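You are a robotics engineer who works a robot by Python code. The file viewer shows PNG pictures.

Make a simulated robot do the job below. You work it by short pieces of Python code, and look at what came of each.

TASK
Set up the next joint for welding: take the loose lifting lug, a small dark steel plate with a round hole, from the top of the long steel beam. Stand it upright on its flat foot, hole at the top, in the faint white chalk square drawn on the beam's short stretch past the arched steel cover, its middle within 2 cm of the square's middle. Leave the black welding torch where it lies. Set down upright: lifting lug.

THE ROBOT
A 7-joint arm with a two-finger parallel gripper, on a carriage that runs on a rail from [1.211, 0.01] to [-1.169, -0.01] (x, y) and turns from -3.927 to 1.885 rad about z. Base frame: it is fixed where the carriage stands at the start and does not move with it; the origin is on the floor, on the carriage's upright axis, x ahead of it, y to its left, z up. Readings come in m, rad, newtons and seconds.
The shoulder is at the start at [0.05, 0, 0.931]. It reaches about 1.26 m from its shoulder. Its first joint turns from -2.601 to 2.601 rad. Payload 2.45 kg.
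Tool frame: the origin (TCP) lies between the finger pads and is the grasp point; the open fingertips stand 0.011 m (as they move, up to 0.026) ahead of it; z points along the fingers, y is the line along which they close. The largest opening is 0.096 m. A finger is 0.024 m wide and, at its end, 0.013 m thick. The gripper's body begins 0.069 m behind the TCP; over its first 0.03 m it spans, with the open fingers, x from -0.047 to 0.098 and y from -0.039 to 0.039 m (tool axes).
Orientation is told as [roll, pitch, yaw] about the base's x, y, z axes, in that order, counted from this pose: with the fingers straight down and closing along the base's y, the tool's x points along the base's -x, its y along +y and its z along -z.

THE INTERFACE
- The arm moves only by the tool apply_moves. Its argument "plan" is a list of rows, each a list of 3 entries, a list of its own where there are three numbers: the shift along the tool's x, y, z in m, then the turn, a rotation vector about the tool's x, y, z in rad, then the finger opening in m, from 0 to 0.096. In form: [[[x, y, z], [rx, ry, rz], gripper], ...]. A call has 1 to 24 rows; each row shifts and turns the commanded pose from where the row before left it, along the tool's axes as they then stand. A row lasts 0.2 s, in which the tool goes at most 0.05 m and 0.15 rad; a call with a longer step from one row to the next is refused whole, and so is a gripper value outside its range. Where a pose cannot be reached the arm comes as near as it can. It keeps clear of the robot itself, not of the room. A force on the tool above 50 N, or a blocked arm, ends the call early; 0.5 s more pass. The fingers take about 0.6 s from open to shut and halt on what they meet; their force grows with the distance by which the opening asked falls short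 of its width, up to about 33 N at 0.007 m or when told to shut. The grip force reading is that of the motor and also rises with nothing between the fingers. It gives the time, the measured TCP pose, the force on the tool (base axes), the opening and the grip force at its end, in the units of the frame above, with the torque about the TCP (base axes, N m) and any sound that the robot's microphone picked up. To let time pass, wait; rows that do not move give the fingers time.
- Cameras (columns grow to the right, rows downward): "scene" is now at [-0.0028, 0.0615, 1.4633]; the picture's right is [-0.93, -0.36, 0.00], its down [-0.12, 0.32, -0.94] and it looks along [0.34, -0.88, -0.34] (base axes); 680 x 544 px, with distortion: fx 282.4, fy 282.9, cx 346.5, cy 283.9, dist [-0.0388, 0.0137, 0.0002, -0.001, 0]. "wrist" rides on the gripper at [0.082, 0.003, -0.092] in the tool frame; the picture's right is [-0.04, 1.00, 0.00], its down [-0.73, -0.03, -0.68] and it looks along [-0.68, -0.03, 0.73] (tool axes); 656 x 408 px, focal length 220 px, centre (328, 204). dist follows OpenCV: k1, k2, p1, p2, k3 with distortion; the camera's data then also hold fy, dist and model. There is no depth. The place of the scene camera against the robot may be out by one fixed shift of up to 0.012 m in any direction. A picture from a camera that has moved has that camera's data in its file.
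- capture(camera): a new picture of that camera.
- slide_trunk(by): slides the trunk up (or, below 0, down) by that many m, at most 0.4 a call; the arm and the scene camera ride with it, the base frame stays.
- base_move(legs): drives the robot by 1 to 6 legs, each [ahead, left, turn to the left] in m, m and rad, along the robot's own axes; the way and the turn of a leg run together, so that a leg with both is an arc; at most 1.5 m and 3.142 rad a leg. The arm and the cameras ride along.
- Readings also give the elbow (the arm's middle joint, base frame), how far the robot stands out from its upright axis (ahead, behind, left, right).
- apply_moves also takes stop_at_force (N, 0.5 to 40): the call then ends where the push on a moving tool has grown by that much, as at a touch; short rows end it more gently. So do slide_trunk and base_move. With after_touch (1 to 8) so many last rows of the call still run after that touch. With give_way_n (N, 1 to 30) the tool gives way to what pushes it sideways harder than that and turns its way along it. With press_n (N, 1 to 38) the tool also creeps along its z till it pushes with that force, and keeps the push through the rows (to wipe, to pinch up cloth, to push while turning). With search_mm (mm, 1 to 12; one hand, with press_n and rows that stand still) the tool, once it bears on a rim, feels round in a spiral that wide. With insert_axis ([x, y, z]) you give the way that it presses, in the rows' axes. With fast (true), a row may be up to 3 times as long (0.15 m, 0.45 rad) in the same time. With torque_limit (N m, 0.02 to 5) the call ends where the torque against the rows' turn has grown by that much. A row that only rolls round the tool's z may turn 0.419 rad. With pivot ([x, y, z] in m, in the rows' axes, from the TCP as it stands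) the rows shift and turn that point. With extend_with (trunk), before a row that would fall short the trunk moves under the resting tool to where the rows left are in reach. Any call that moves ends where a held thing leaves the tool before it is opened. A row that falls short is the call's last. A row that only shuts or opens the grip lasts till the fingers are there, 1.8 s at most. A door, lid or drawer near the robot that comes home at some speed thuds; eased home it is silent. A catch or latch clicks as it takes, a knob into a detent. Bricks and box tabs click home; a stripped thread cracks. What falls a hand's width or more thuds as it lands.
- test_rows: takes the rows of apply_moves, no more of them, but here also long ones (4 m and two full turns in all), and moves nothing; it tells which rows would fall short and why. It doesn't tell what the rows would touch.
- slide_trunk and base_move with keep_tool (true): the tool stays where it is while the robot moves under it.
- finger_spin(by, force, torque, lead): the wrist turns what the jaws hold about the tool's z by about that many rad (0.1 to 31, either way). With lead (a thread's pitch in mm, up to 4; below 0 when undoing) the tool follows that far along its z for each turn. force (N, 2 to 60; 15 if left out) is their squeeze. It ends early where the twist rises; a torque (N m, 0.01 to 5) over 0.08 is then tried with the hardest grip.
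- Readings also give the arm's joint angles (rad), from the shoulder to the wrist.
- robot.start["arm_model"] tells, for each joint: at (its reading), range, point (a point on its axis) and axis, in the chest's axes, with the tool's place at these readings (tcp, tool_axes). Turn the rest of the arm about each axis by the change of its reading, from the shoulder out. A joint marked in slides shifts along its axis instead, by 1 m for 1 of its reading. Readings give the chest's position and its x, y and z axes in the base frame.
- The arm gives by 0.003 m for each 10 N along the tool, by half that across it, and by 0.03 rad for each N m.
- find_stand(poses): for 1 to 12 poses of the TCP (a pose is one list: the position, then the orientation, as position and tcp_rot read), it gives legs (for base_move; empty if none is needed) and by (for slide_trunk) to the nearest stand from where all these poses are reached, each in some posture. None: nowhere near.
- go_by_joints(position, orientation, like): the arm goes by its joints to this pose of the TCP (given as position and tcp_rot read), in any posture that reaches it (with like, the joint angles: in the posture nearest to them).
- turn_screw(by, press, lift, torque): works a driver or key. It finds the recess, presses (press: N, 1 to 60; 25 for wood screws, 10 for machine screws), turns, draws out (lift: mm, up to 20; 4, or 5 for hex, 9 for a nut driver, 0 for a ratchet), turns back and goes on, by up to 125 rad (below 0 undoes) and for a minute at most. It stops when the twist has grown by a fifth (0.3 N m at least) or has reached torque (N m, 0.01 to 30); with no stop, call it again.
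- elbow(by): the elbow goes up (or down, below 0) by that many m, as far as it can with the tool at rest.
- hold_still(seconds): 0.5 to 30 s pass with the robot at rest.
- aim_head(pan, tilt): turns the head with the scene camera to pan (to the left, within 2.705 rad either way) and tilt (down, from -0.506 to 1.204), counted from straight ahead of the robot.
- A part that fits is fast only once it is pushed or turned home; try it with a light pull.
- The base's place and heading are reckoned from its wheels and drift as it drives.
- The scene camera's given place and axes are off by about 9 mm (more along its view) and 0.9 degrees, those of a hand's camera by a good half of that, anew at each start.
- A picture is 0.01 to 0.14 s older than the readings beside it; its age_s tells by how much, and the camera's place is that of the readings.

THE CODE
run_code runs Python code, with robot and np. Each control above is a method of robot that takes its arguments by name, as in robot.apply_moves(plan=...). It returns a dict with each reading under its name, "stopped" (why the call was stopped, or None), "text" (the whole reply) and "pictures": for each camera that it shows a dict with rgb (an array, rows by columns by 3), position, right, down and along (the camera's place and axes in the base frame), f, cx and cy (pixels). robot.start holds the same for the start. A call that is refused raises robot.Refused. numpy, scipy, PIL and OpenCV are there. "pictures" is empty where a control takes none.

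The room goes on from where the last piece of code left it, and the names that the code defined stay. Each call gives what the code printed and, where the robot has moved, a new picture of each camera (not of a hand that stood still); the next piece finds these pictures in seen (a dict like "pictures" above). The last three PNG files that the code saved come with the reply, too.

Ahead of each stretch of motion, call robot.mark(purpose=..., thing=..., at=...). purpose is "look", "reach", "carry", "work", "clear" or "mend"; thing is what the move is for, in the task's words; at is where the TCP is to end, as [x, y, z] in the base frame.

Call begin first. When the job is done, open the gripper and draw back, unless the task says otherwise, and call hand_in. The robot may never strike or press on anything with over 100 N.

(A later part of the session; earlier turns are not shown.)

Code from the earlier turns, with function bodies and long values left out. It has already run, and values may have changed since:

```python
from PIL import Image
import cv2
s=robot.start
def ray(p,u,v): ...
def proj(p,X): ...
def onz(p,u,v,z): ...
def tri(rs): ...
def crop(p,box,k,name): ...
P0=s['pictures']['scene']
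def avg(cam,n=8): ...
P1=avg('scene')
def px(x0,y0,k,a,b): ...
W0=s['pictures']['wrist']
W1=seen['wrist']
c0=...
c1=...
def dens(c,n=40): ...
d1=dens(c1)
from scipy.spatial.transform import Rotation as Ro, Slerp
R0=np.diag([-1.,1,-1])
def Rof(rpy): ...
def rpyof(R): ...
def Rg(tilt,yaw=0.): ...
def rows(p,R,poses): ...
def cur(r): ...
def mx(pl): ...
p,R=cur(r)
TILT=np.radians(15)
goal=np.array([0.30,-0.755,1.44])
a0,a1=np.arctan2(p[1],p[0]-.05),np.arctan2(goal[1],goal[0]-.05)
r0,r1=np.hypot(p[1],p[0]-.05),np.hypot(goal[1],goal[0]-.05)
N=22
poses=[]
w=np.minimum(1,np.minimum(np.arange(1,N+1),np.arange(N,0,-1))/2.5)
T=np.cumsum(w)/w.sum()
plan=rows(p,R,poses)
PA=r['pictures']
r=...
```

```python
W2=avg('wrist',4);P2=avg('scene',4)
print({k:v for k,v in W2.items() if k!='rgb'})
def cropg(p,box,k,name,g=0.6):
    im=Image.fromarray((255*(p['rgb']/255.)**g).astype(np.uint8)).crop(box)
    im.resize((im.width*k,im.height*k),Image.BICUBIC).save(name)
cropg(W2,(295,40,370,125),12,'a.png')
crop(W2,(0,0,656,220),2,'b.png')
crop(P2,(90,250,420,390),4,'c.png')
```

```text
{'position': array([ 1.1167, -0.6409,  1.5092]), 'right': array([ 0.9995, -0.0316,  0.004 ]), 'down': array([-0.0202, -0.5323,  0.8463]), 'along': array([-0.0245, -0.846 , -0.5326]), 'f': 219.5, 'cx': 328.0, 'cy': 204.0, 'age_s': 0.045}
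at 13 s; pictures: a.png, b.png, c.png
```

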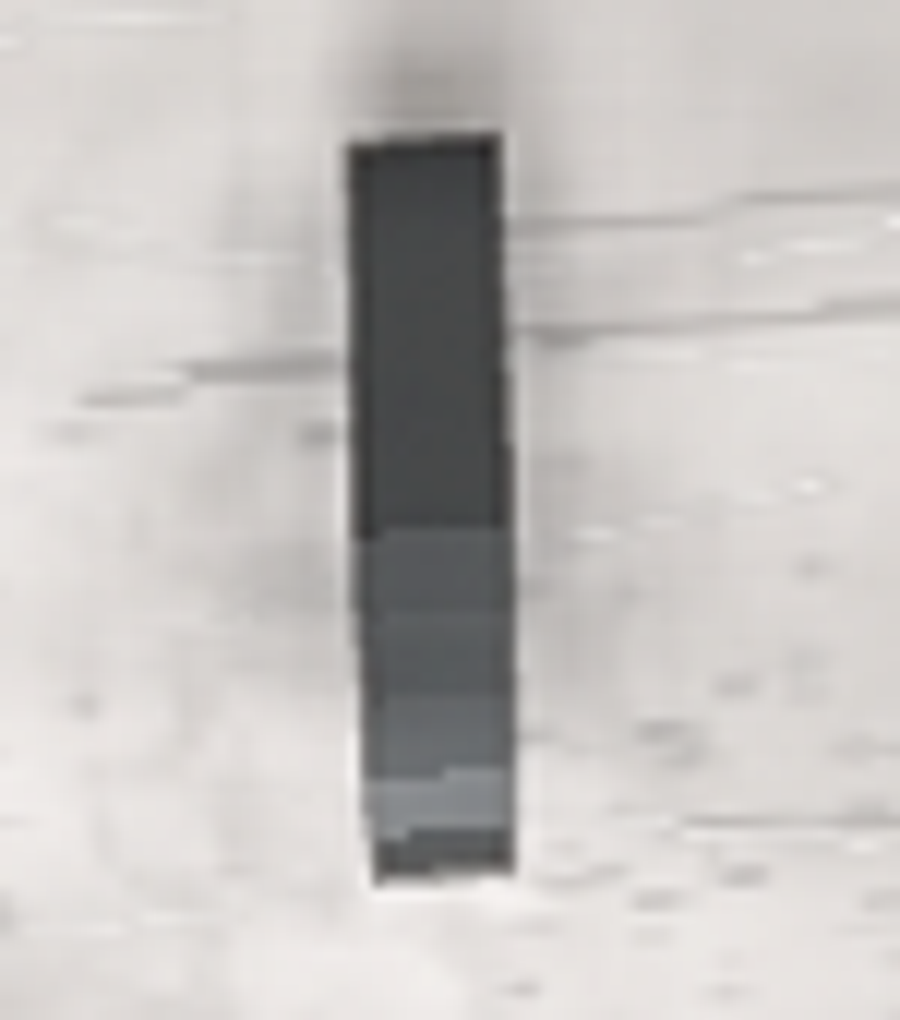

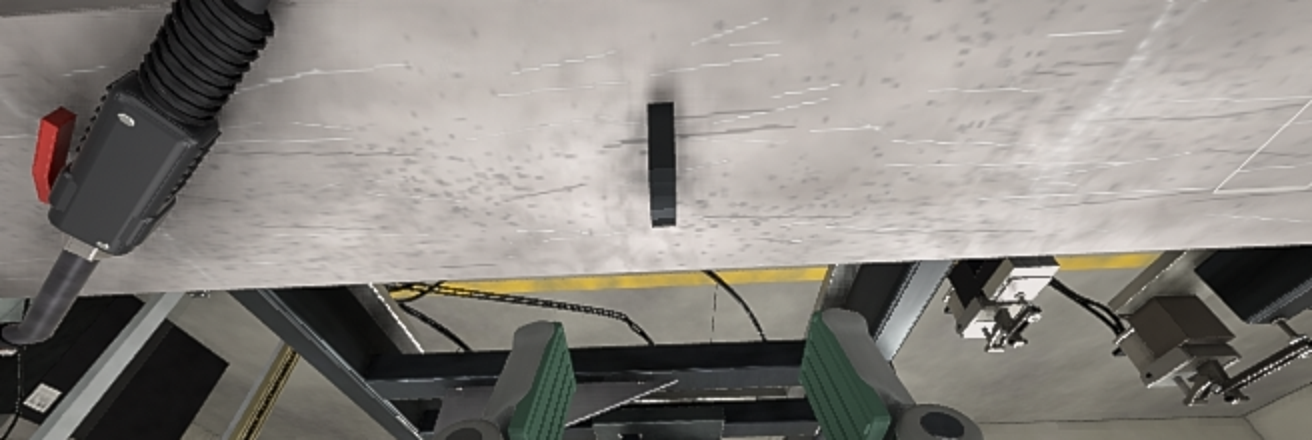

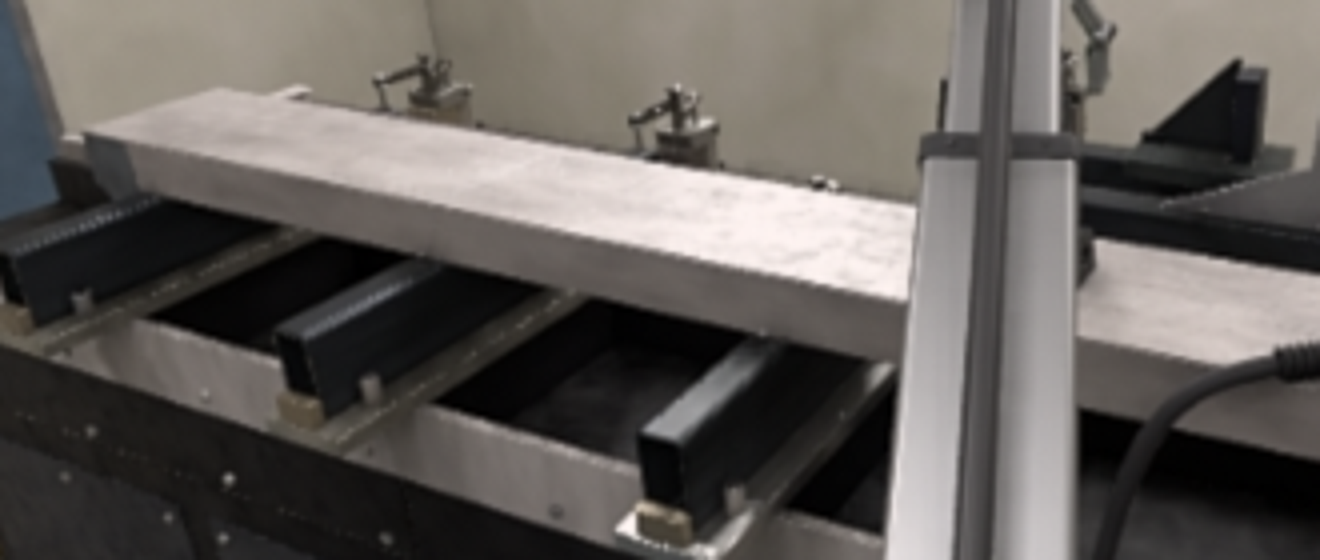

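```python
for z in (1.23,1.24,1.25):
    print(z,[onz(W2,*px(295,40,12,a,b),z) for a,b in [(345,142),(503,132)]])
    print('  shoulder',[onz(W2,*px(295,40,12,a,b),z+.04) for a,b in [(353,538),(514,527)]])
    print('  top',[onz(W2,*px(295,40,12,a,b),z+.055) for a,b in [(366,780),(516,770),(370,838),(515,826),(373,886),(514,873)]])
    print('  far edge',[onz(W2,u,v,z) for u,v in [(80,146),(350,135),(640,123)]])
    print('  other mark',[onz(W2,u,v,z) for u,v in [(607.5,95),(655,50),(655,93)]])
# tie scene views together with the long baseline
print('bracket',*tri([ray(P0,*px(0,0,2,609,366)),ray(P1,*px(0,0,2,614,476)),ray(P2,487,253)]))
crop(P2,(400,230,680,430),5,'a.png')
crop(P1,(200,220,410,370),6,'b.png')
```

```text
1.23 [array([ 1.1087, -0.7592,  1.23  ]), array([ 1.1236, -0.7589,  1.23  ])]
  shoulder [array([ 1.109 , -0.7745,  1.27  ]), array([ 1.1237, -0.774 ,  1.27  ])]
  top [array([ 1.1096, -0.7888,  1.285 ]), array([ 1.1235, -0.7882,  1.285 ]), array([ 1.1097, -0.7948,  1.285 ]), array([ 1.1235, -0.794 ,  1.285 ]), array([ 1.1098, -0.7999,  1.285 ]), array([ 1.1234, -0.799 ,  1.285 ])]
  far edge [array([ 0.6952, -0.8867,  1.23  ]), array([ 1.1454, -0.8794,  1.23  ]), array([ 1.5837, -0.8719,  1.23  ])]
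  other mark [array([ 1.4874, -0.8241,  1.23  ]), array([ 1.4852, -0.7704,  1.23  ]), array([ 1.548 , -0.8234,  1.23  ])]
1.24 [array([ 1.109, -0.755,  1.24 ]), array([ 1.1234, -0.7546,  1.24  ])]
  shoulder [array([ 1.1093, -0.7689,  1.28  ]), array([ 1.1234, -0.7684,  1.28  ])]
  top [array([ 1.1099, -0.7822,  1.295 ]), array([ 1.1232, -0.7817,  1.295 ]), array([ 1.11  , -0.7879,  1.295 ]), array([ 1.1232, -0.7871,  1.295 ]), array([ 1.1101, -0.7928,  1.295 ]), array([ 1.1231, -0.7919,  1.295 ])]
  far edge [array([ 0.7103, -0.8779,  1.24  ]), array([ 1.1444, -0.8708,  1.24  ]), array([ 1.567 , -0.8637,  1.24  ])]
  other mark [array([ 1.4741, -0.8175,  1.24  ]), array([ 1.472 , -0.7657,  1.24  ]), array([ 1.5326, -0.8168,  1.24  ])]
1.25 [array([ 1.1093, -0.7507,  1.25  ]), array([ 1.1231, -0.7504,  1.25  ])]
  shoulder [array([ 1.1096, -0.7633,  1.29  ]), array([ 1.1231, -0.7629,  1.29  ])]
  top [array([ 1.1102, -0.7756,  1.305 ]), array([ 1.1229, -0.7751,  1.305 ]), array([ 1.1103, -0.781 ,  1.305 ]), array([ 1.1229, -0.7803,  1.305 ]), array([ 1.1104, -0.7857,  1.305 ]), array([ 1.1228, -0.7849,  1.305 ])]
  far edge [array([ 0.7254, -0.8691,  1.25  ]), array([ 1.1433, -0.8623,  1.25  ]), array([ 1.5502, -0.8554,  1.25  ])]
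  other mark [array([ 1.4608, -0.811 ,  1.25  ]), array([ 1.4588, -0.7611,  1.25  ]), array([ 1.5171, -0.8103,  1.25  ])]
bracket [ 0.6823 -1.1574  1.4547] [np.float64(0.0007299150771329383), np.float64(0.0023542318042744557), np.float64(0.003004653685449097)]
at 13 s; pictures: a.png, b.png
```

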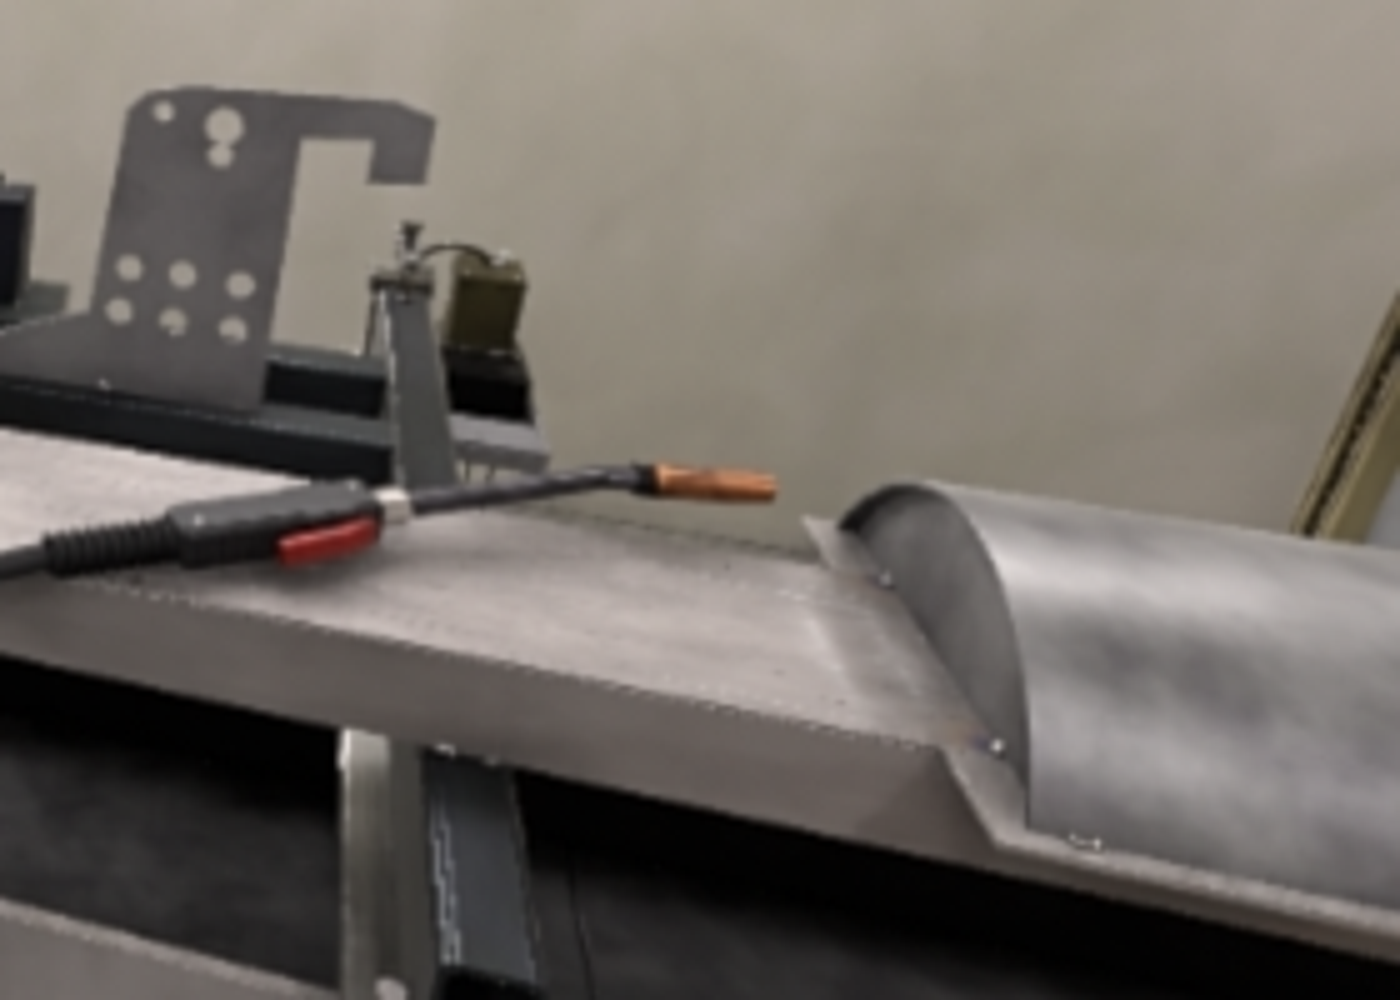

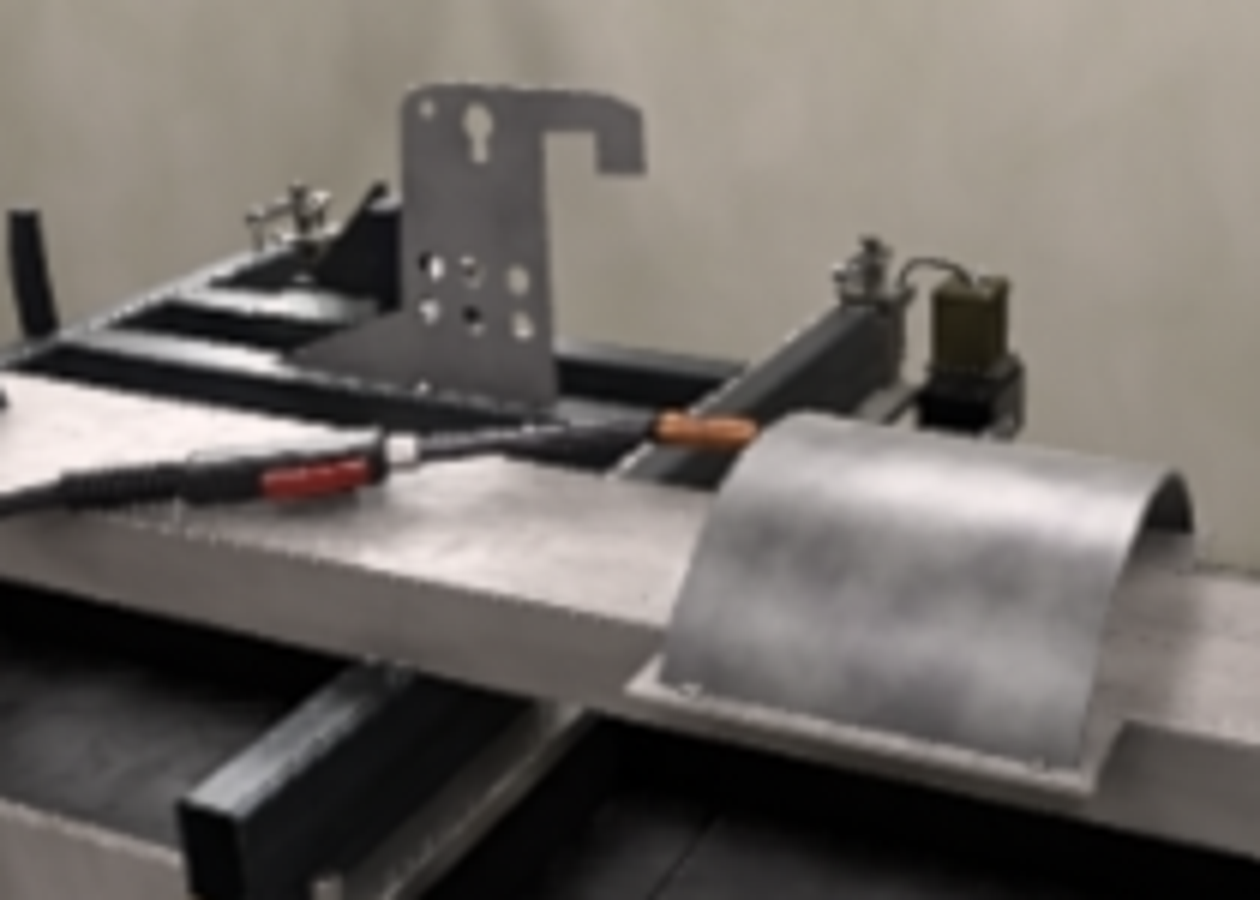

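```python
def line(p,R,q,Q,g0,g1,N,ramp=2.0):
    w=np.minimum(1,np.minimum(np.arange(1,N+1),np.arange(N,0,-1))/ramp);T=np.cumsum(w)/w.sum()
    sl=Slerp([0,1],Ro.from_matrix([R,Q]))
    return [(p+(np.array(q)-p)*t,sl(min(t,1)).as_matrix(),g0+(g1-g0)*t) for t in T]
p,R=cur(r)
Q=Rg(TILT,0.02);G=np.array([1.1165,-0.790,1.28])
pre=G-0.065*Q[:,2]
plan=rows(p,R,line(p,R,pre,Q,0.07,0.06,5));print(pre,mx(plan))
robot.mark(purpose="reach",thing="lifting lug",at=G.tolist())
r=robot.apply_moves(plan=plan,stop_at_force=None) if False else robot.apply_moves(plan=plan)
print(r['text'])
W3=avg('wrist',4)
cropg(W3,(290,50,380,210),7,'a.png')
```

```text
[ 1.1162 -0.7732  1.3428] (np.float64(0.025516230847067733), np.float64(0.003516372719988377))
t: 15.1
position: [1.1157, -0.7728, 1.341]
tcp_rot: [0.0, -0.259, -1.551]
ft_force: [-0.1, 0.0, 0.1]
wrist_torque: [0.0, -0.01, 0.02]
opening: 0.0607
grip_force: 0.1
joint angles: [1.236, 2.011, 0.195, 0.195, -0.084, -1.765, 0.298]
elbow: [1.0853, -0.6324, 1.5087]
joints allow a turn about the tool's z of: [2.618, -3.316]
trunk travel left (down, up): [-0.694, 0.016]
robot x, y, heading: [0.8074, 0.0078, 0.007]
stands out: [0.614, 2.186, 0.22, 0.808]
chest position: [0.8064, 0.0069, 1.1892]
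chest axes: [[1.0, 0.0072, 0.0], [-0.0072, 1.0, 0.0], [0.0, 0.0, 1.0]]
head pan, tilt: [-1.201, 0.353]
at 15 s; pictures: scene, wrist, a.png
```

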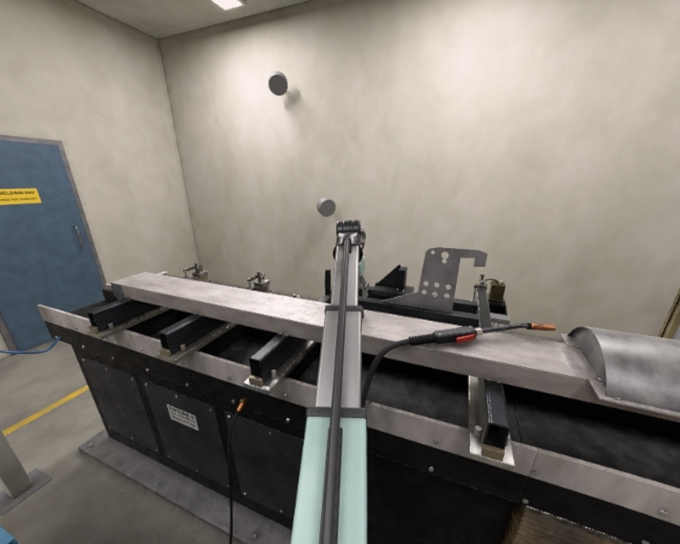

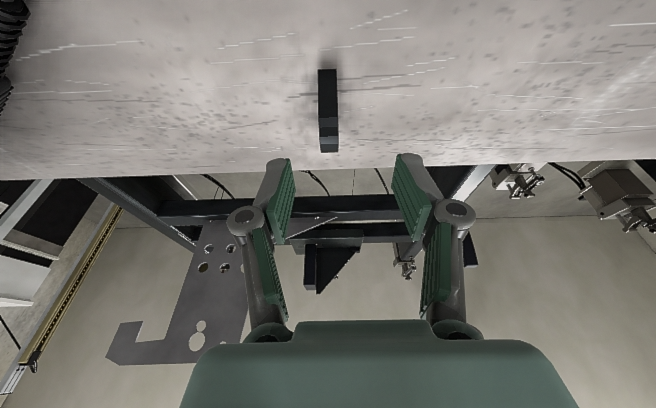

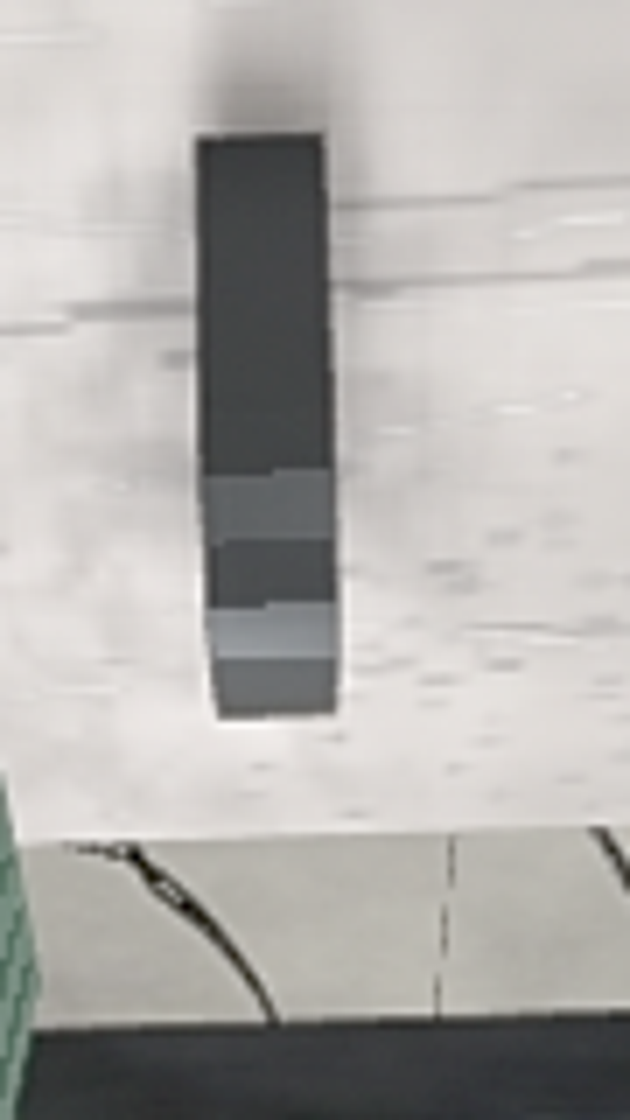

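```python
def ortho(p,x0,x1,y0,y1,z,res=0.001):
    xs=np.arange(x0,x1,res);ys=np.arange(y0,y1,res)
    X,Y=np.meshgrid(xs,ys)
    uv=proj(p,np.c_[X.ravel(),Y.ravel(),np.full(X.size,z)]).astype(np.float32).reshape(*X.shape,2)
    return cv2.remap(p['rgb'],uv[...,0],uv[...,1],cv2.INTER_CUBIC)
def hp(a):
    a=a.mean(2).astype(np.float32);return cv2.GaussianBlur(a,(0,0),1)-cv2.GaussianBlur(a,(0,0),6)
from scipy.ndimage import shift as nsh
for z in np.arange(1.225,1.26,0.0025):
    sc=[]
    for x0,x1 in((0.97,1.10),(1.135,1.3)):
        a=hp(ortho(W2,x0,x1,-0.85,-0.73,z));b=hp(ortho(W3,x0,x1,-0.85,-0.73,z))
        sc.append(np.corrcoef(a.ravel(),b.ravel())[0,1])
    print(round(z,4),np.round(sc,3))
A=[(345,142),(503,132),(353,538),(514,527),(362,620),(515,610),(364,702),(516,692),(366,780),(516,770),(370,838),(515,826),(373,886),(514,873)]
B=[(195,137),(325,132),(202,477),(335,467),(205,545),(336,537),(208,609),(338,601),(212,660),(338,655),(217,719),(337,712)]
for i in range(10): print(i,*tri([ray(W2,*px(295,40,12,*A[i])),ray(W3,*px(290,50,7,*B[i]))]))
print(proj(W3,np.array(r['position'])))
```

```text
1.225 [0.425 0.321]
1.2275 [0.308 0.197]
1.23 [0.217 0.106]
1.2325 [0.152 0.087]
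1.235 [0.119 0.077]
1.2375 [0.097 0.045]
1.24 [0.08  0.026]
1.2425 [0.064 0.019]
1.245 [0.062 0.007]
1.2475 [0.066 0.002]
1.25 [0.065 0.001]
1.2525 [0.05  0.016]
1.255 [0.032 0.023]
1.2575 [0.027 0.007]
0 [ 1.1079 -0.7713  1.2013] [np.float64(1.2784065858776826e-05), np.float64(1.2784065858660593e-05)]
1 [ 1.1244 -0.7694  1.205 ] [np.float64(0.00010870573665387055), np.float64(0.00010870573665340929)]
2 [ 1.1086 -0.7838  1.2535] [np.float64(0.00015918564991827233), np.float64(0.0001591856499180433)]
3 [ 1.1243 -0.7841  1.2517] [np.float64(0.00011118212228802704), np.float64(0.00011118212228783187)]
4 [ 1.1091 -0.7879  1.2605] [np.float64(9.964615397315352e-05), np.float64(9.964615397309572e-05)]
5 [ 1.1242 -0.788   1.2595] [np.float64(0.0001178811405622864), np.float64(0.00011788114056177278)]
6 [ 1.1091 -0.7939  1.2645] [np.float64(3.8037713578601165e-05), np.float64(3.803771357886074e-05)]
7 [ 1.1243 -0.7938  1.2637] [np.float64(0.00020716639016195502), np.float64(0.000207166390162625)]
8 [ 1.1089 -0.8037  1.2624] [np.float64(4.90761091942614e-05), np.float64(4.907610919373981e-05)]
9 [ 1.1244 -0.8022  1.2636] [np.float64(0.0002567916733185741), np.float64(0.00025679167331881496)]
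[[327.3824 198.4669]]
at 15 s; pictures: none, as the robot has not moved
```

```python
from scipy.optimize import least_squares
def matches(Pa,Pb,x0,x1,y0,y1,z,step=30,h=18,sr=14,res=0.001,thr=0.6):
    a=hp(ortho(Pa,x0,x1,y0,y1,z,res));b=hp(ortho(Pb,x0,x1,y0,y1,z,res));out=[]
    for j in range(h+sr,a.shape[0]-h-sr,step):
        for i in range(h+sr,a.shape[1]-h-sr,step):
            t=a[j-h:j+h+1,i-h:i+h+1];S=b[j-h-sr:j+h+sr+1,i-h-sr:i+h+sr+1]
            c=cv2.matchTemplate(S,t,cv2.TM_CCOEFF_NORMED);_,v,_,(u,w)=cv2.minMaxLoc(c)
            if v>thr and 0<u<2*sr and 0<w<2*sr:
                du=(c[w,u-1]-c[w,u+1])/(2*(c[w,u-1]-2*v+c[w,u+1]));dw=(c[w-1,u]-c[w+1,u])/(2*(c[w-1,u]-2*v+c[w+1,u]))
                Xa=np.array([x0+i*res,y0+j*res,z]);Xb=Xa+res*np.array([u+du-sr,w+dw-sr,0])
                out.append((proj(Pa,Xa)[0],proj(Pb,Xb)[0],Xa,Xb,v))
    return out
M=[m_ for m_ in matches(W2,W3,0.92,1.42,-0.90,-0.71,1.212,step=15,h=14,sr=8) if abs(m_[2][0]-1.116)>0.035]
print(len(M))
def pert(p,rv,dt=np.zeros(3)):
    q=dict(p);Rc=np.array([p['right'],p['down'],p['along']]).T
    Rn=Rc@Ro.from_rotvec(rv).as_matrix()
    q['right'],q['down'],q['along']=Rn.T;q['position']=p['position']+Rc@dt;return q
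def f(x):
    Wb=pert(W3,x[1:4])
    return np.concatenate([proj(Wb,onz(W2,*a,x[0]))[0]-b for a,b,*_ in M]+[x[1:4]/0.01*0.3])
so=least_squares(f,[1.21,0,0,0],loss='soft_l1',f_scale=0.3);print(so.x,np.median(np.abs(so.fun)))
Wb=pert(W3,so.x[1:4])
for i in range(10): print(i,tri([ray(W2,*px(295,40,12,*A[i])),ray(Wb,*px(290,50,7,*B[i]))])[0])
print(W2['position'],W3['position'],W2['along'],W3['along'])
Image.fromarray(np.vstack([ortho(W2,0.85,1.6,-0.93,-0.68,so.x[0]),ortho(Wb,0.85,1.6,-0.93,-0.68,so.x[0])])).resize((1500,1000)).save('a.png')
```

```text
241
[ 1.2164 -0.0029 -0.0007 -0.0005] 0.09193325722105783
0 [ 1.1082 -0.7664  1.2129]
1 [ 1.124  -0.765   1.2154]
2 [ 1.1087 -0.7814  1.2576]
3 [ 1.1241 -0.7819  1.2557]
4 [ 1.1091 -0.7857  1.2641]
5 [ 1.124  -0.7859  1.2629]
6 [ 1.1091 -0.7918  1.2677]
7 [ 1.1241 -0.7919  1.2668]
8 [ 1.109  -0.8016  1.2656]
9 [ 1.1242 -0.8003  1.2666]
[ 1.1167 -0.6409  1.5092] [ 1.1175 -0.6698  1.4102] [-0.0245 -0.846  -0.5326] [-0.0122 -0.8438 -0.5365]
at 15 s; pictures: a.png
```

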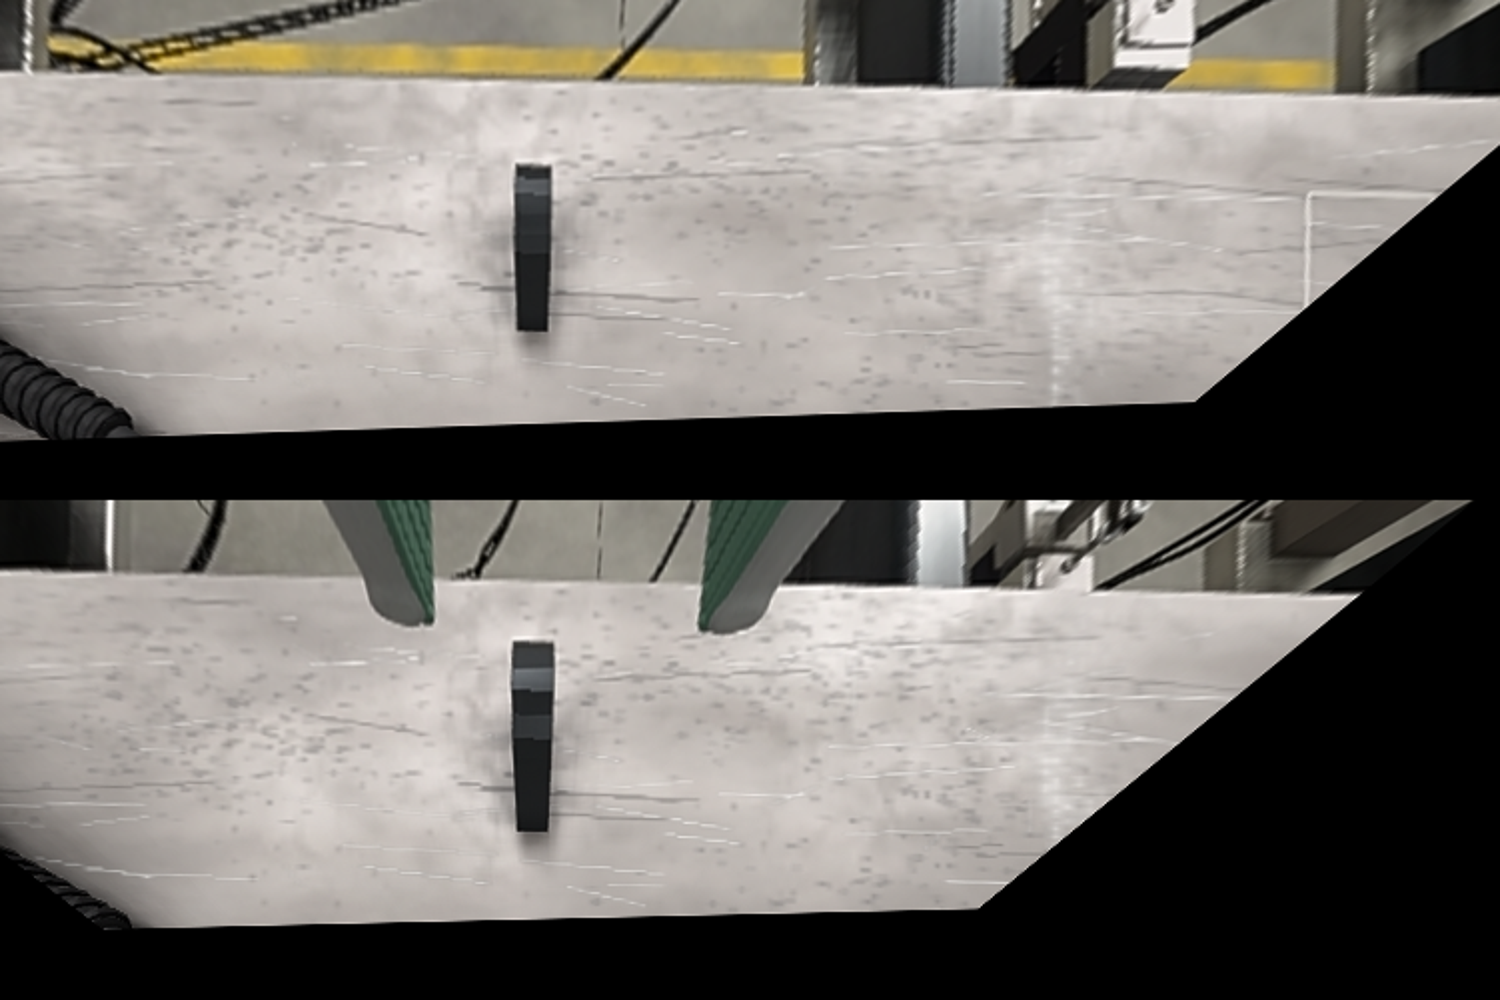

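```python
def two(p,b1,b2,k,name,g=0.7):
    im=Image.fromarray((255*(p['rgb']/255.)**g).astype(np.uint8))
    a=[np.array(im.crop(b).resize(((b[2]-b[0])*k,(b[3]-b[1])*k),Image.BICUBIC)) for b in (b1,b2)]
    Image.fromarray(np.hstack(a)).save(name)
two(W1,(160,150,280,290),(420,150,560,290),6,'a.png')
two(W3,(210,140,310,260),(380,140,480,260),7,'b.png')
```

```text
at 15 s; pictures: a.png, b.png
```

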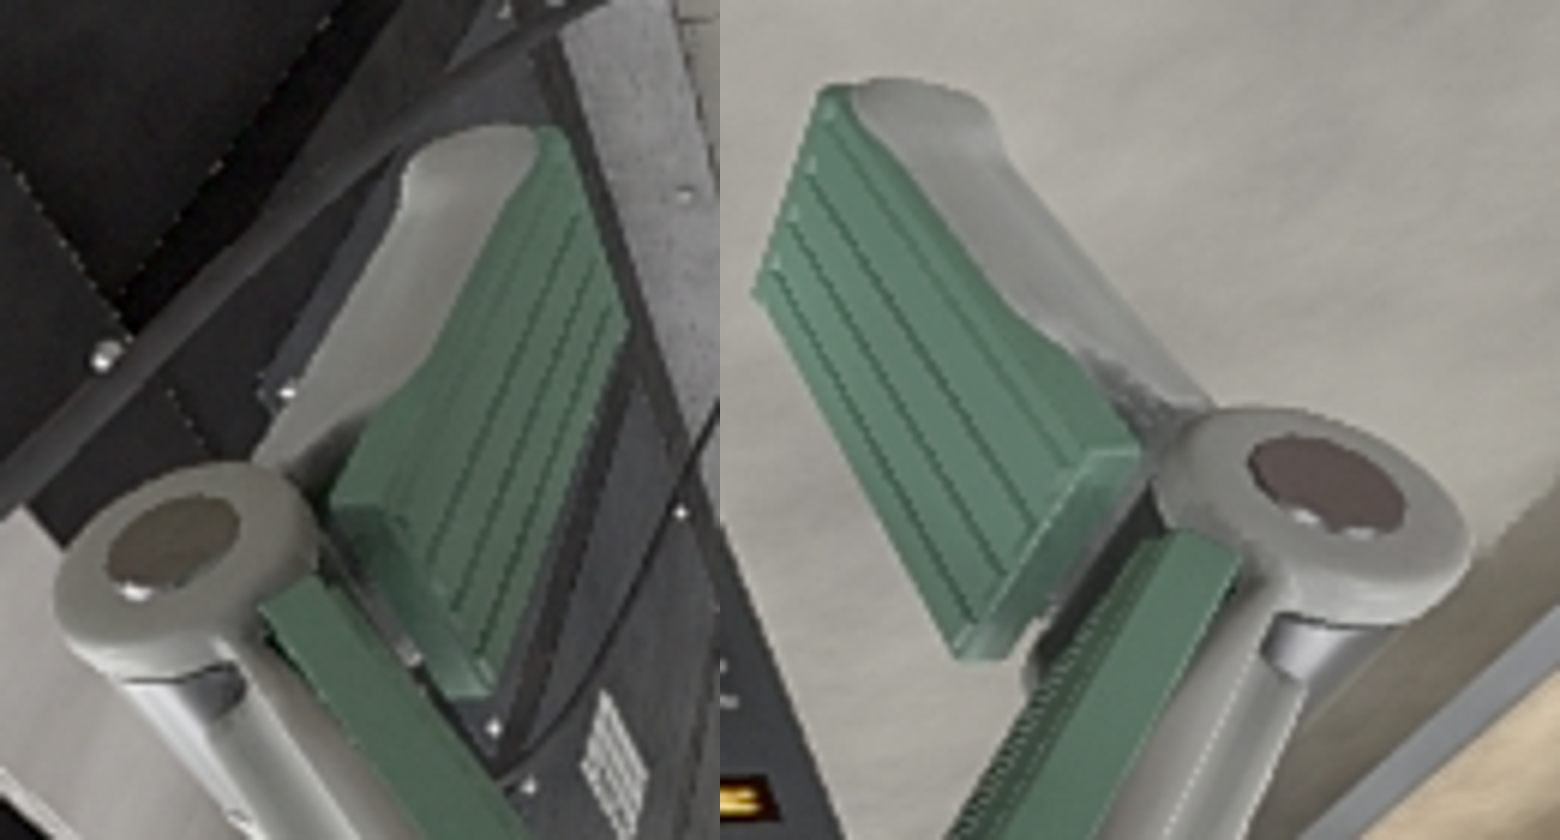

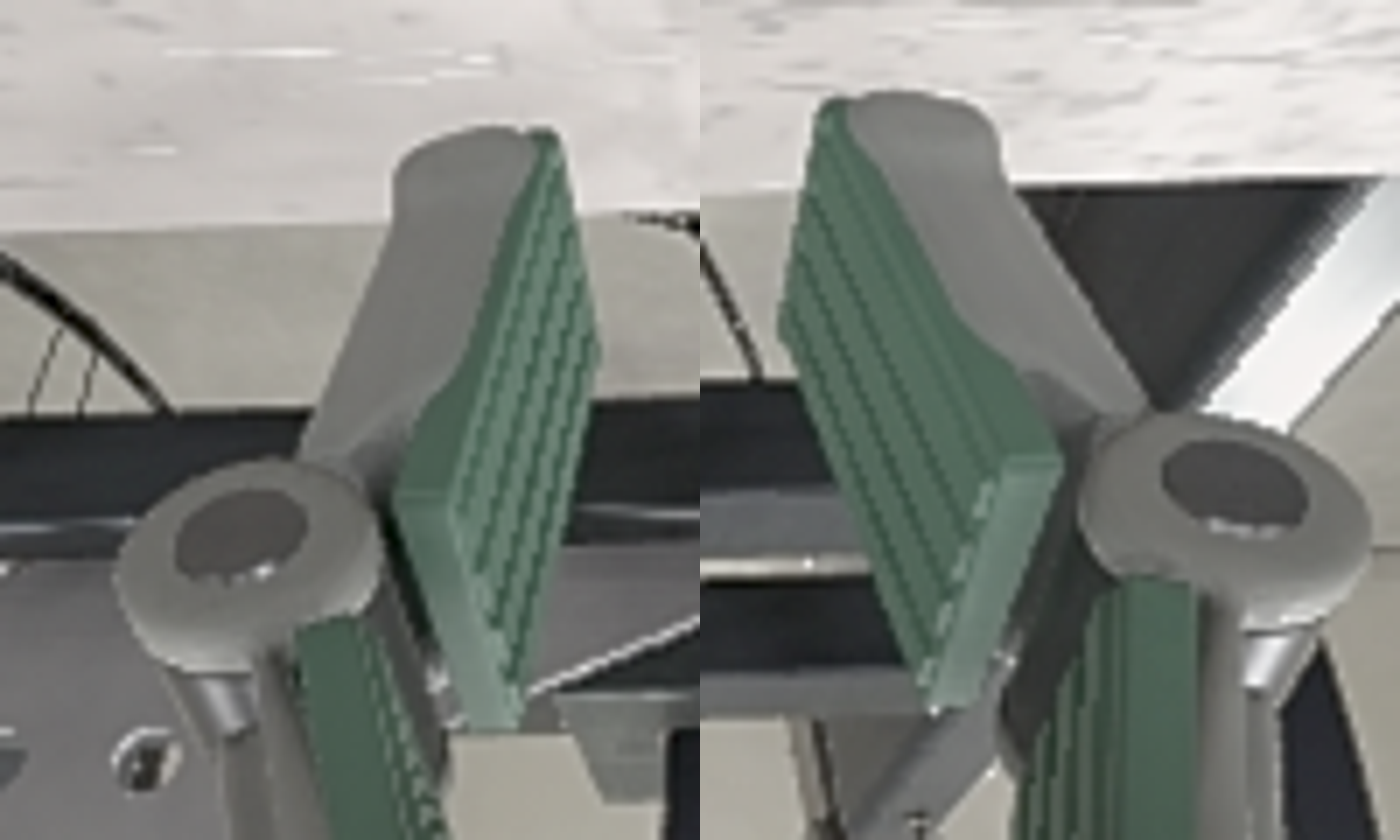

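```python
p3,R3=cur(r)
C=dict(W3);
for k in('right','down','along'): C[k]=R3.T@W3[k]
C['position']=R3.T@(W3['position']-p3)
print({k:C[k] for k in('position','right','down','along')})
L1=[(563,130),(630,325),(385,507),(495,692)];R1=[(820,90),(752,293),(1090,452),(955,655)]
L3=[(556,133),(601,352),(447,497),(522,725)];R3_=[(820,102),(778,328),(1003,460),(927,703)]
obs=[]
for a,b in zip(L1,R1): obs.append((px(160,150,6,*a),px(420,150,6,b[0]-720,b[1]),0.0963))
for a,b in zip(L3,R3_): obs.append((px(210,140,7,*a),px(380,140,7,b[0]-700,b[1]),0.0607))
def solve(Cc):
    out=[]
    for a,b,w in obs:
        o,ra=ray(Cc,*a);_,rb=ray(Cc,*b)
        t=np.linalg.lstsq(np.c_[-ra,rb],np.array([0,w,0]),rcond=None)[0]
        Xa,Xb=o+t[0]*ra,o+t[1]*rb
        out.append(np.r_[(Xa+Xb)/2,Xb-Xa-[0,w,0]])
    return np.array(out)
print(solve(C))
```

```text
{'position': array([ 0.0818,  0.0038, -0.0933]), 'right': array([-0.0418,  0.9991,  0.0007]), 'down': array([-0.734 , -0.0301, -0.6785]), 'along': array([-0.6779, -0.0289,  0.7346])}
[[ 0.017   0.0093  0.0047  0.0001 -0.      0.0001]
 [-0.0068  0.0096  0.0049  0.0002 -0.      0.0002]
 [ 0.0187  0.0095 -0.0393  0.0005 -0.      0.0006]
 [-0.0037  0.0095 -0.0389  0.0003 -0.      0.0005]
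 [ 0.0173  0.0092  0.016   0.0002 -0.      0.0001]
 [-0.006   0.0095  0.0165  0.0002 -0.      0.0001]
 [ 0.0198  0.0091 -0.0287  0.0003 -0.      0.0002]
 [-0.0025  0.0095 -0.0287 -0.     -0.     -0.    ]]
at 15 s; pictures: none, as the robot has not moved
```

```python
DT=np.array([-0.0055,-0.0094,0.0055])
def fixw(W,r):
    q=dict(W);q['position']=W['position']+Rof(r['tcp_rot'])@DT;return q
r3=r
p,R=pre,Q
G=np.array([1.1072,-0.805,1.254])
poses=line(p,R,G,Q,0.06,0.05,6)
# take out the side offset early, above the lug
poses=[(np.array([p[0]+(G[0]-p[0])*min(1,(i+1)/3),q[1],q[2]]),Q_,g) for i,(q,Q_,g) in enumerate(poses)]
plan=rows(p,R,poses)
robot.mark(purpose="reach",thing="lifting lug",at=G.tolist())
r=robot.apply_moves(plan=plan,stop_at_force=10)
print(r['text'])
W4=avg('wrist',4)
cropg(W4,(220,80,480,330),4,'a.png')
```

```text
t: 19.4
position: [1.106, -0.8062, 1.2537]
tcp_rot: [0.0, -0.257, -1.554]
ft_force: [-0.3, -0.2, 0.2]
wrist_torque: [0.03, 0.0, -0.02]
opening: 0.0511
grip_force: 0.1
joint angles: [1.262, 1.902, 0.192, 0.192, -0.075, -1.656, 0.284]
elbow: [1.0757, -0.6647, 1.43]
joints allow a turn about the tool's z of: [2.618, -3.142]
trunk travel left (down, up): [-0.694, 0.016]
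robot x, y, heading: [0.8074, 0.0078, 0.007]
stands out: [0.614, 2.186, 0.22, 0.841]
chest position: [0.807, 0.0068, 1.1902]
chest axes: [[1.0, 0.0072, 0.0], [-0.0072, 1.0, 0.0], [0.0, 0.0, 1.0]]
head pan, tilt: [-1.201, 0.353]
at 19 s; pictures: scene, wrist, a.png
```

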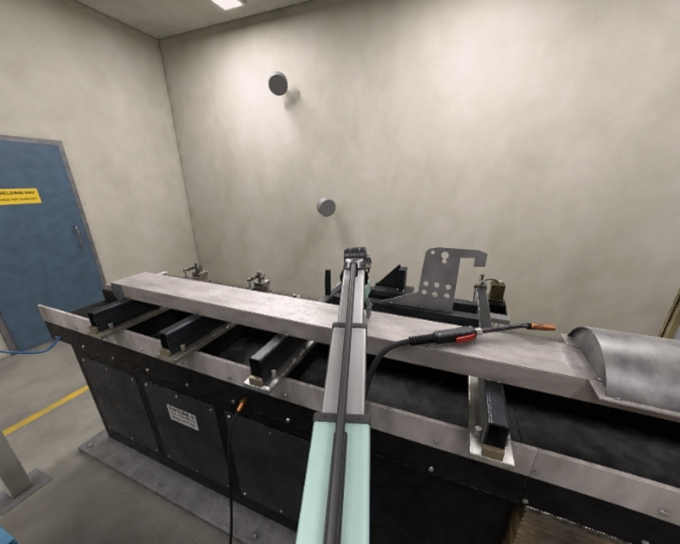

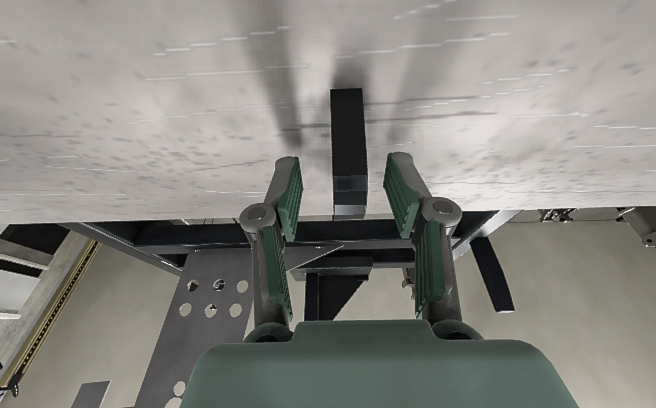

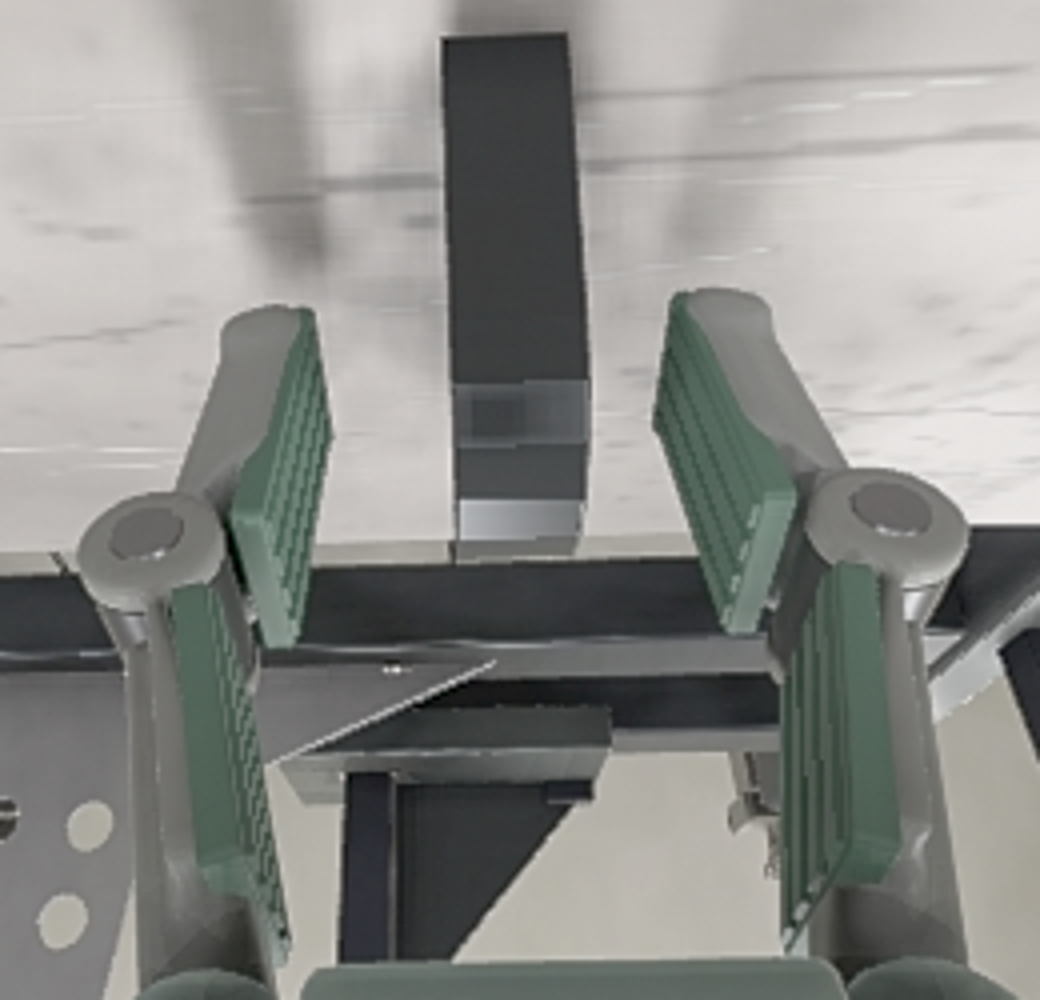

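```python
r4=r
Cc=[(442,38),(568,32),(452,384),(589,378),(455,446),(589,441),(458,502),(587,498),(460,541),(581,538)]
W2f=dict(W2);W2f['position']=W2['position']+Rof([-0.006,-0.263,-1.562])@DT
W3f=fixw(W3,r3);W4f=fixw(W4,r4)
M2=[m_ for m_ in matches(W3f,W4f,0.95,1.30,-0.84,-0.735,1.212,step=10,h=12,sr=7,thr=0.5) if abs(m_[2][0]-1.107)>0.05]
def f(x):
    Wb=pert(W4f,x[1:4])
    return np.concatenate([proj(Wb,onz(W3f,*a,x[0]))[0]-b for a,b,*_ in M2]+[x[1:4]/0.01*0.3])
so=least_squares(f,[1.21,0,0,0],loss='soft_l1',f_scale=0.3);print(len(M2),so.x,np.median(np.abs(so.fun)))
for i in range(10): print(i,tri([ray(W2f,*px(295,40,12,*A[i])),ray(W3f,*px(290,50,7,*B[i])),ray(W4f,*px(220,80,4,*Cc[i]))])[0], tri([ray(pert(W3f,[0,0,0]),*px(290,50,7,*B[i])),ray(pert(W4f,so.x[1:4]),*px(220,80,4,*Cc[i]))])[0])
```

```text
123 [ 1.2143  0.0046 -0.0015 -0.0009] 0.194551104390996
0 [ 1.0994 -0.7705  1.2146] [ 1.0995 -0.7691  1.2162]
1 [ 1.1147 -0.7694  1.2161] [ 1.1148 -0.7693  1.2154]
2 [ 1.0997 -0.7866  1.256 ] [ 1.0998 -0.7859  1.2562]
3 [ 1.1149 -0.7855  1.2566] [ 1.1148 -0.7843  1.2571]
4 [ 1.1    -0.7919  1.2608] [ 1.1    -0.7915  1.2607]
5 [ 1.1149 -0.7908  1.2614] [ 1.115  -0.7902  1.2614]
6 [ 1.1001 -0.7977  1.2648] [ 1.1002 -0.7973  1.2647]
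7 [ 1.115  -0.7967  1.2654] [ 1.1151 -0.796   1.2653]
8 [ 1.1002 -0.805   1.2658] [ 1.1003 -0.8033  1.2665]
9 [ 1.1151 -0.804   1.2664] [ 1.1151 -0.8028  1.2667]
at 19 s; pictures: none, as the robot has not moved
```

```python
robot.mark(purpose="reach",thing="lifting lug",at=[1.107,-0.806,1.254])
r=robot.apply_moves(plan=[[[0,0.0007,0],[0,0,0],0.03],[[0,0,0],[0,0,0],0.0],[[0,0,0],[0,0,0],0.0],[[0,0,0],[0,0,0],0.0]])
print(r['text'])
r5=r;W5=avg('wrist',4)
cropg(W5,(220,80,480,330),4,'a.png')
```

```text
t: 21.0
position: [1.1081, -0.8061, 1.2534]
tcp_rot: [0.0, -0.257, -1.555]
ft_force: [0.2, -0.4, -0.1]
mean force: [0.74, 0.12, 0.06]
wrist_torque: [0.03, -0.02, 0.0]
opening: 0.0159
grip_force: 33.0
joint angles: [1.26, 1.902, 0.192, 0.192, -0.075, -1.656, 0.286]
elbow: [1.0747, -0.6636, 1.4293]
joints allow a turn about the tool's z of: [2.618, -3.142]
trunk travel left (down, up): [-0.694, 0.016]
robot x, y, heading: [0.8074, 0.0078, 0.007]
stands out: [0.614, 2.186, 0.22, 0.841]
chest position: [0.807, 0.0068, 1.1902]
chest axes: [[1.0, 0.0072, 0.0], [-0.0072, 1.0, 0.0], [0.0, 0.0, 1.0]]
head pan, tilt: [-1.201, 0.353]
at 21 s; pictures: scene, wrist, a.png
```

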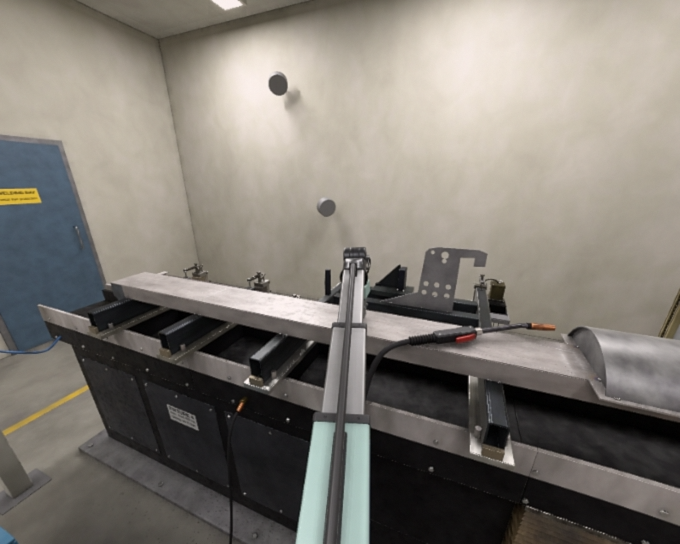

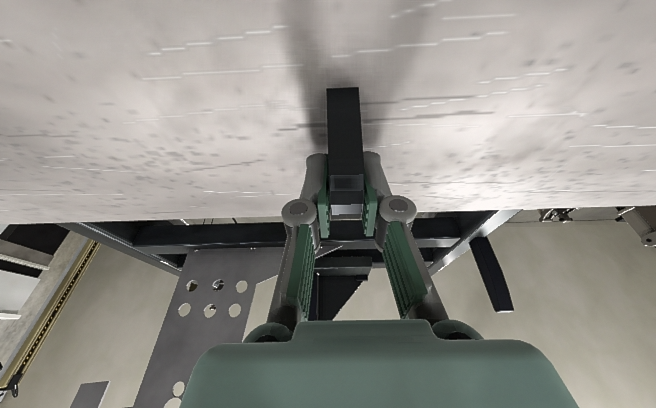

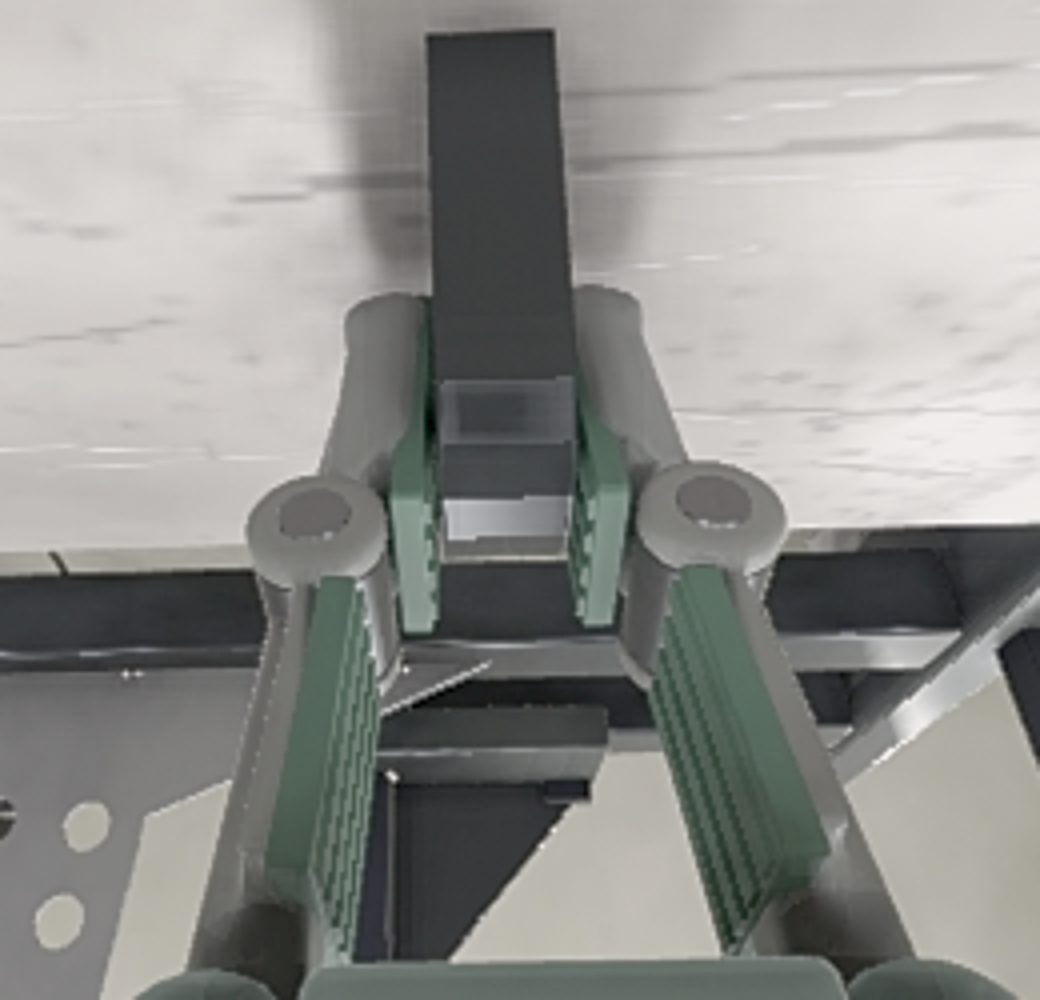

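```python
p,R=cur(r5)
up=p+np.array([0,0.035,0.16])
plan=rows(p,R,line(p,R,up,R,0,0,7,ramp=3));print(mx(plan))
t=robot.test_rows(plan=plan)['text'];print(t)
robot.mark(purpose="carry",thing="lifting lug",at=[-0.077,-0.81,1.254])
r=robot.apply_moves(plan=plan)
print(r['text'])
r6=r;W6=avg('wrist',2)
cropg(W6,(220,80,480,330),4,'a.png')
```

```text
(np.float64(0.032756678708318436), np.float64(1.740848981761937e-16))
every row is in reach
t: 23.0
position: [1.1074, -0.7695, 1.4127]
tcp_rot: [0.0, -0.257, -1.554]
ft_force: [-0.2, -0.7, -1.8]
wrist_torque: [0.01, 0.0, 0.0]
opening: 0.0159
grip_force: 33.2
joint angles: [1.244, 2.087, 0.209, 0.209, -0.082, -1.841, 0.284]
elbow: [1.078, -0.6334, 1.5739]
joints allow a turn about the tool's z of: [2.618, -3.142]
trunk travel left (down, up): [-0.694, 0.016]
robot x, y, heading: [0.8074, 0.0078, 0.007]
stands out: [0.614, 2.186, 0.22, 0.805]
chest position: [0.807, 0.0066, 1.1902]
chest axes: [[1.0, 0.0072, -0.0001], [-0.0072, 1.0, 0.0002], [0.0001, -0.0002, 1.0]]
head pan, tilt: [-1.201, 0.353]
at 23 s; pictures: scene, wrist, a.png
```

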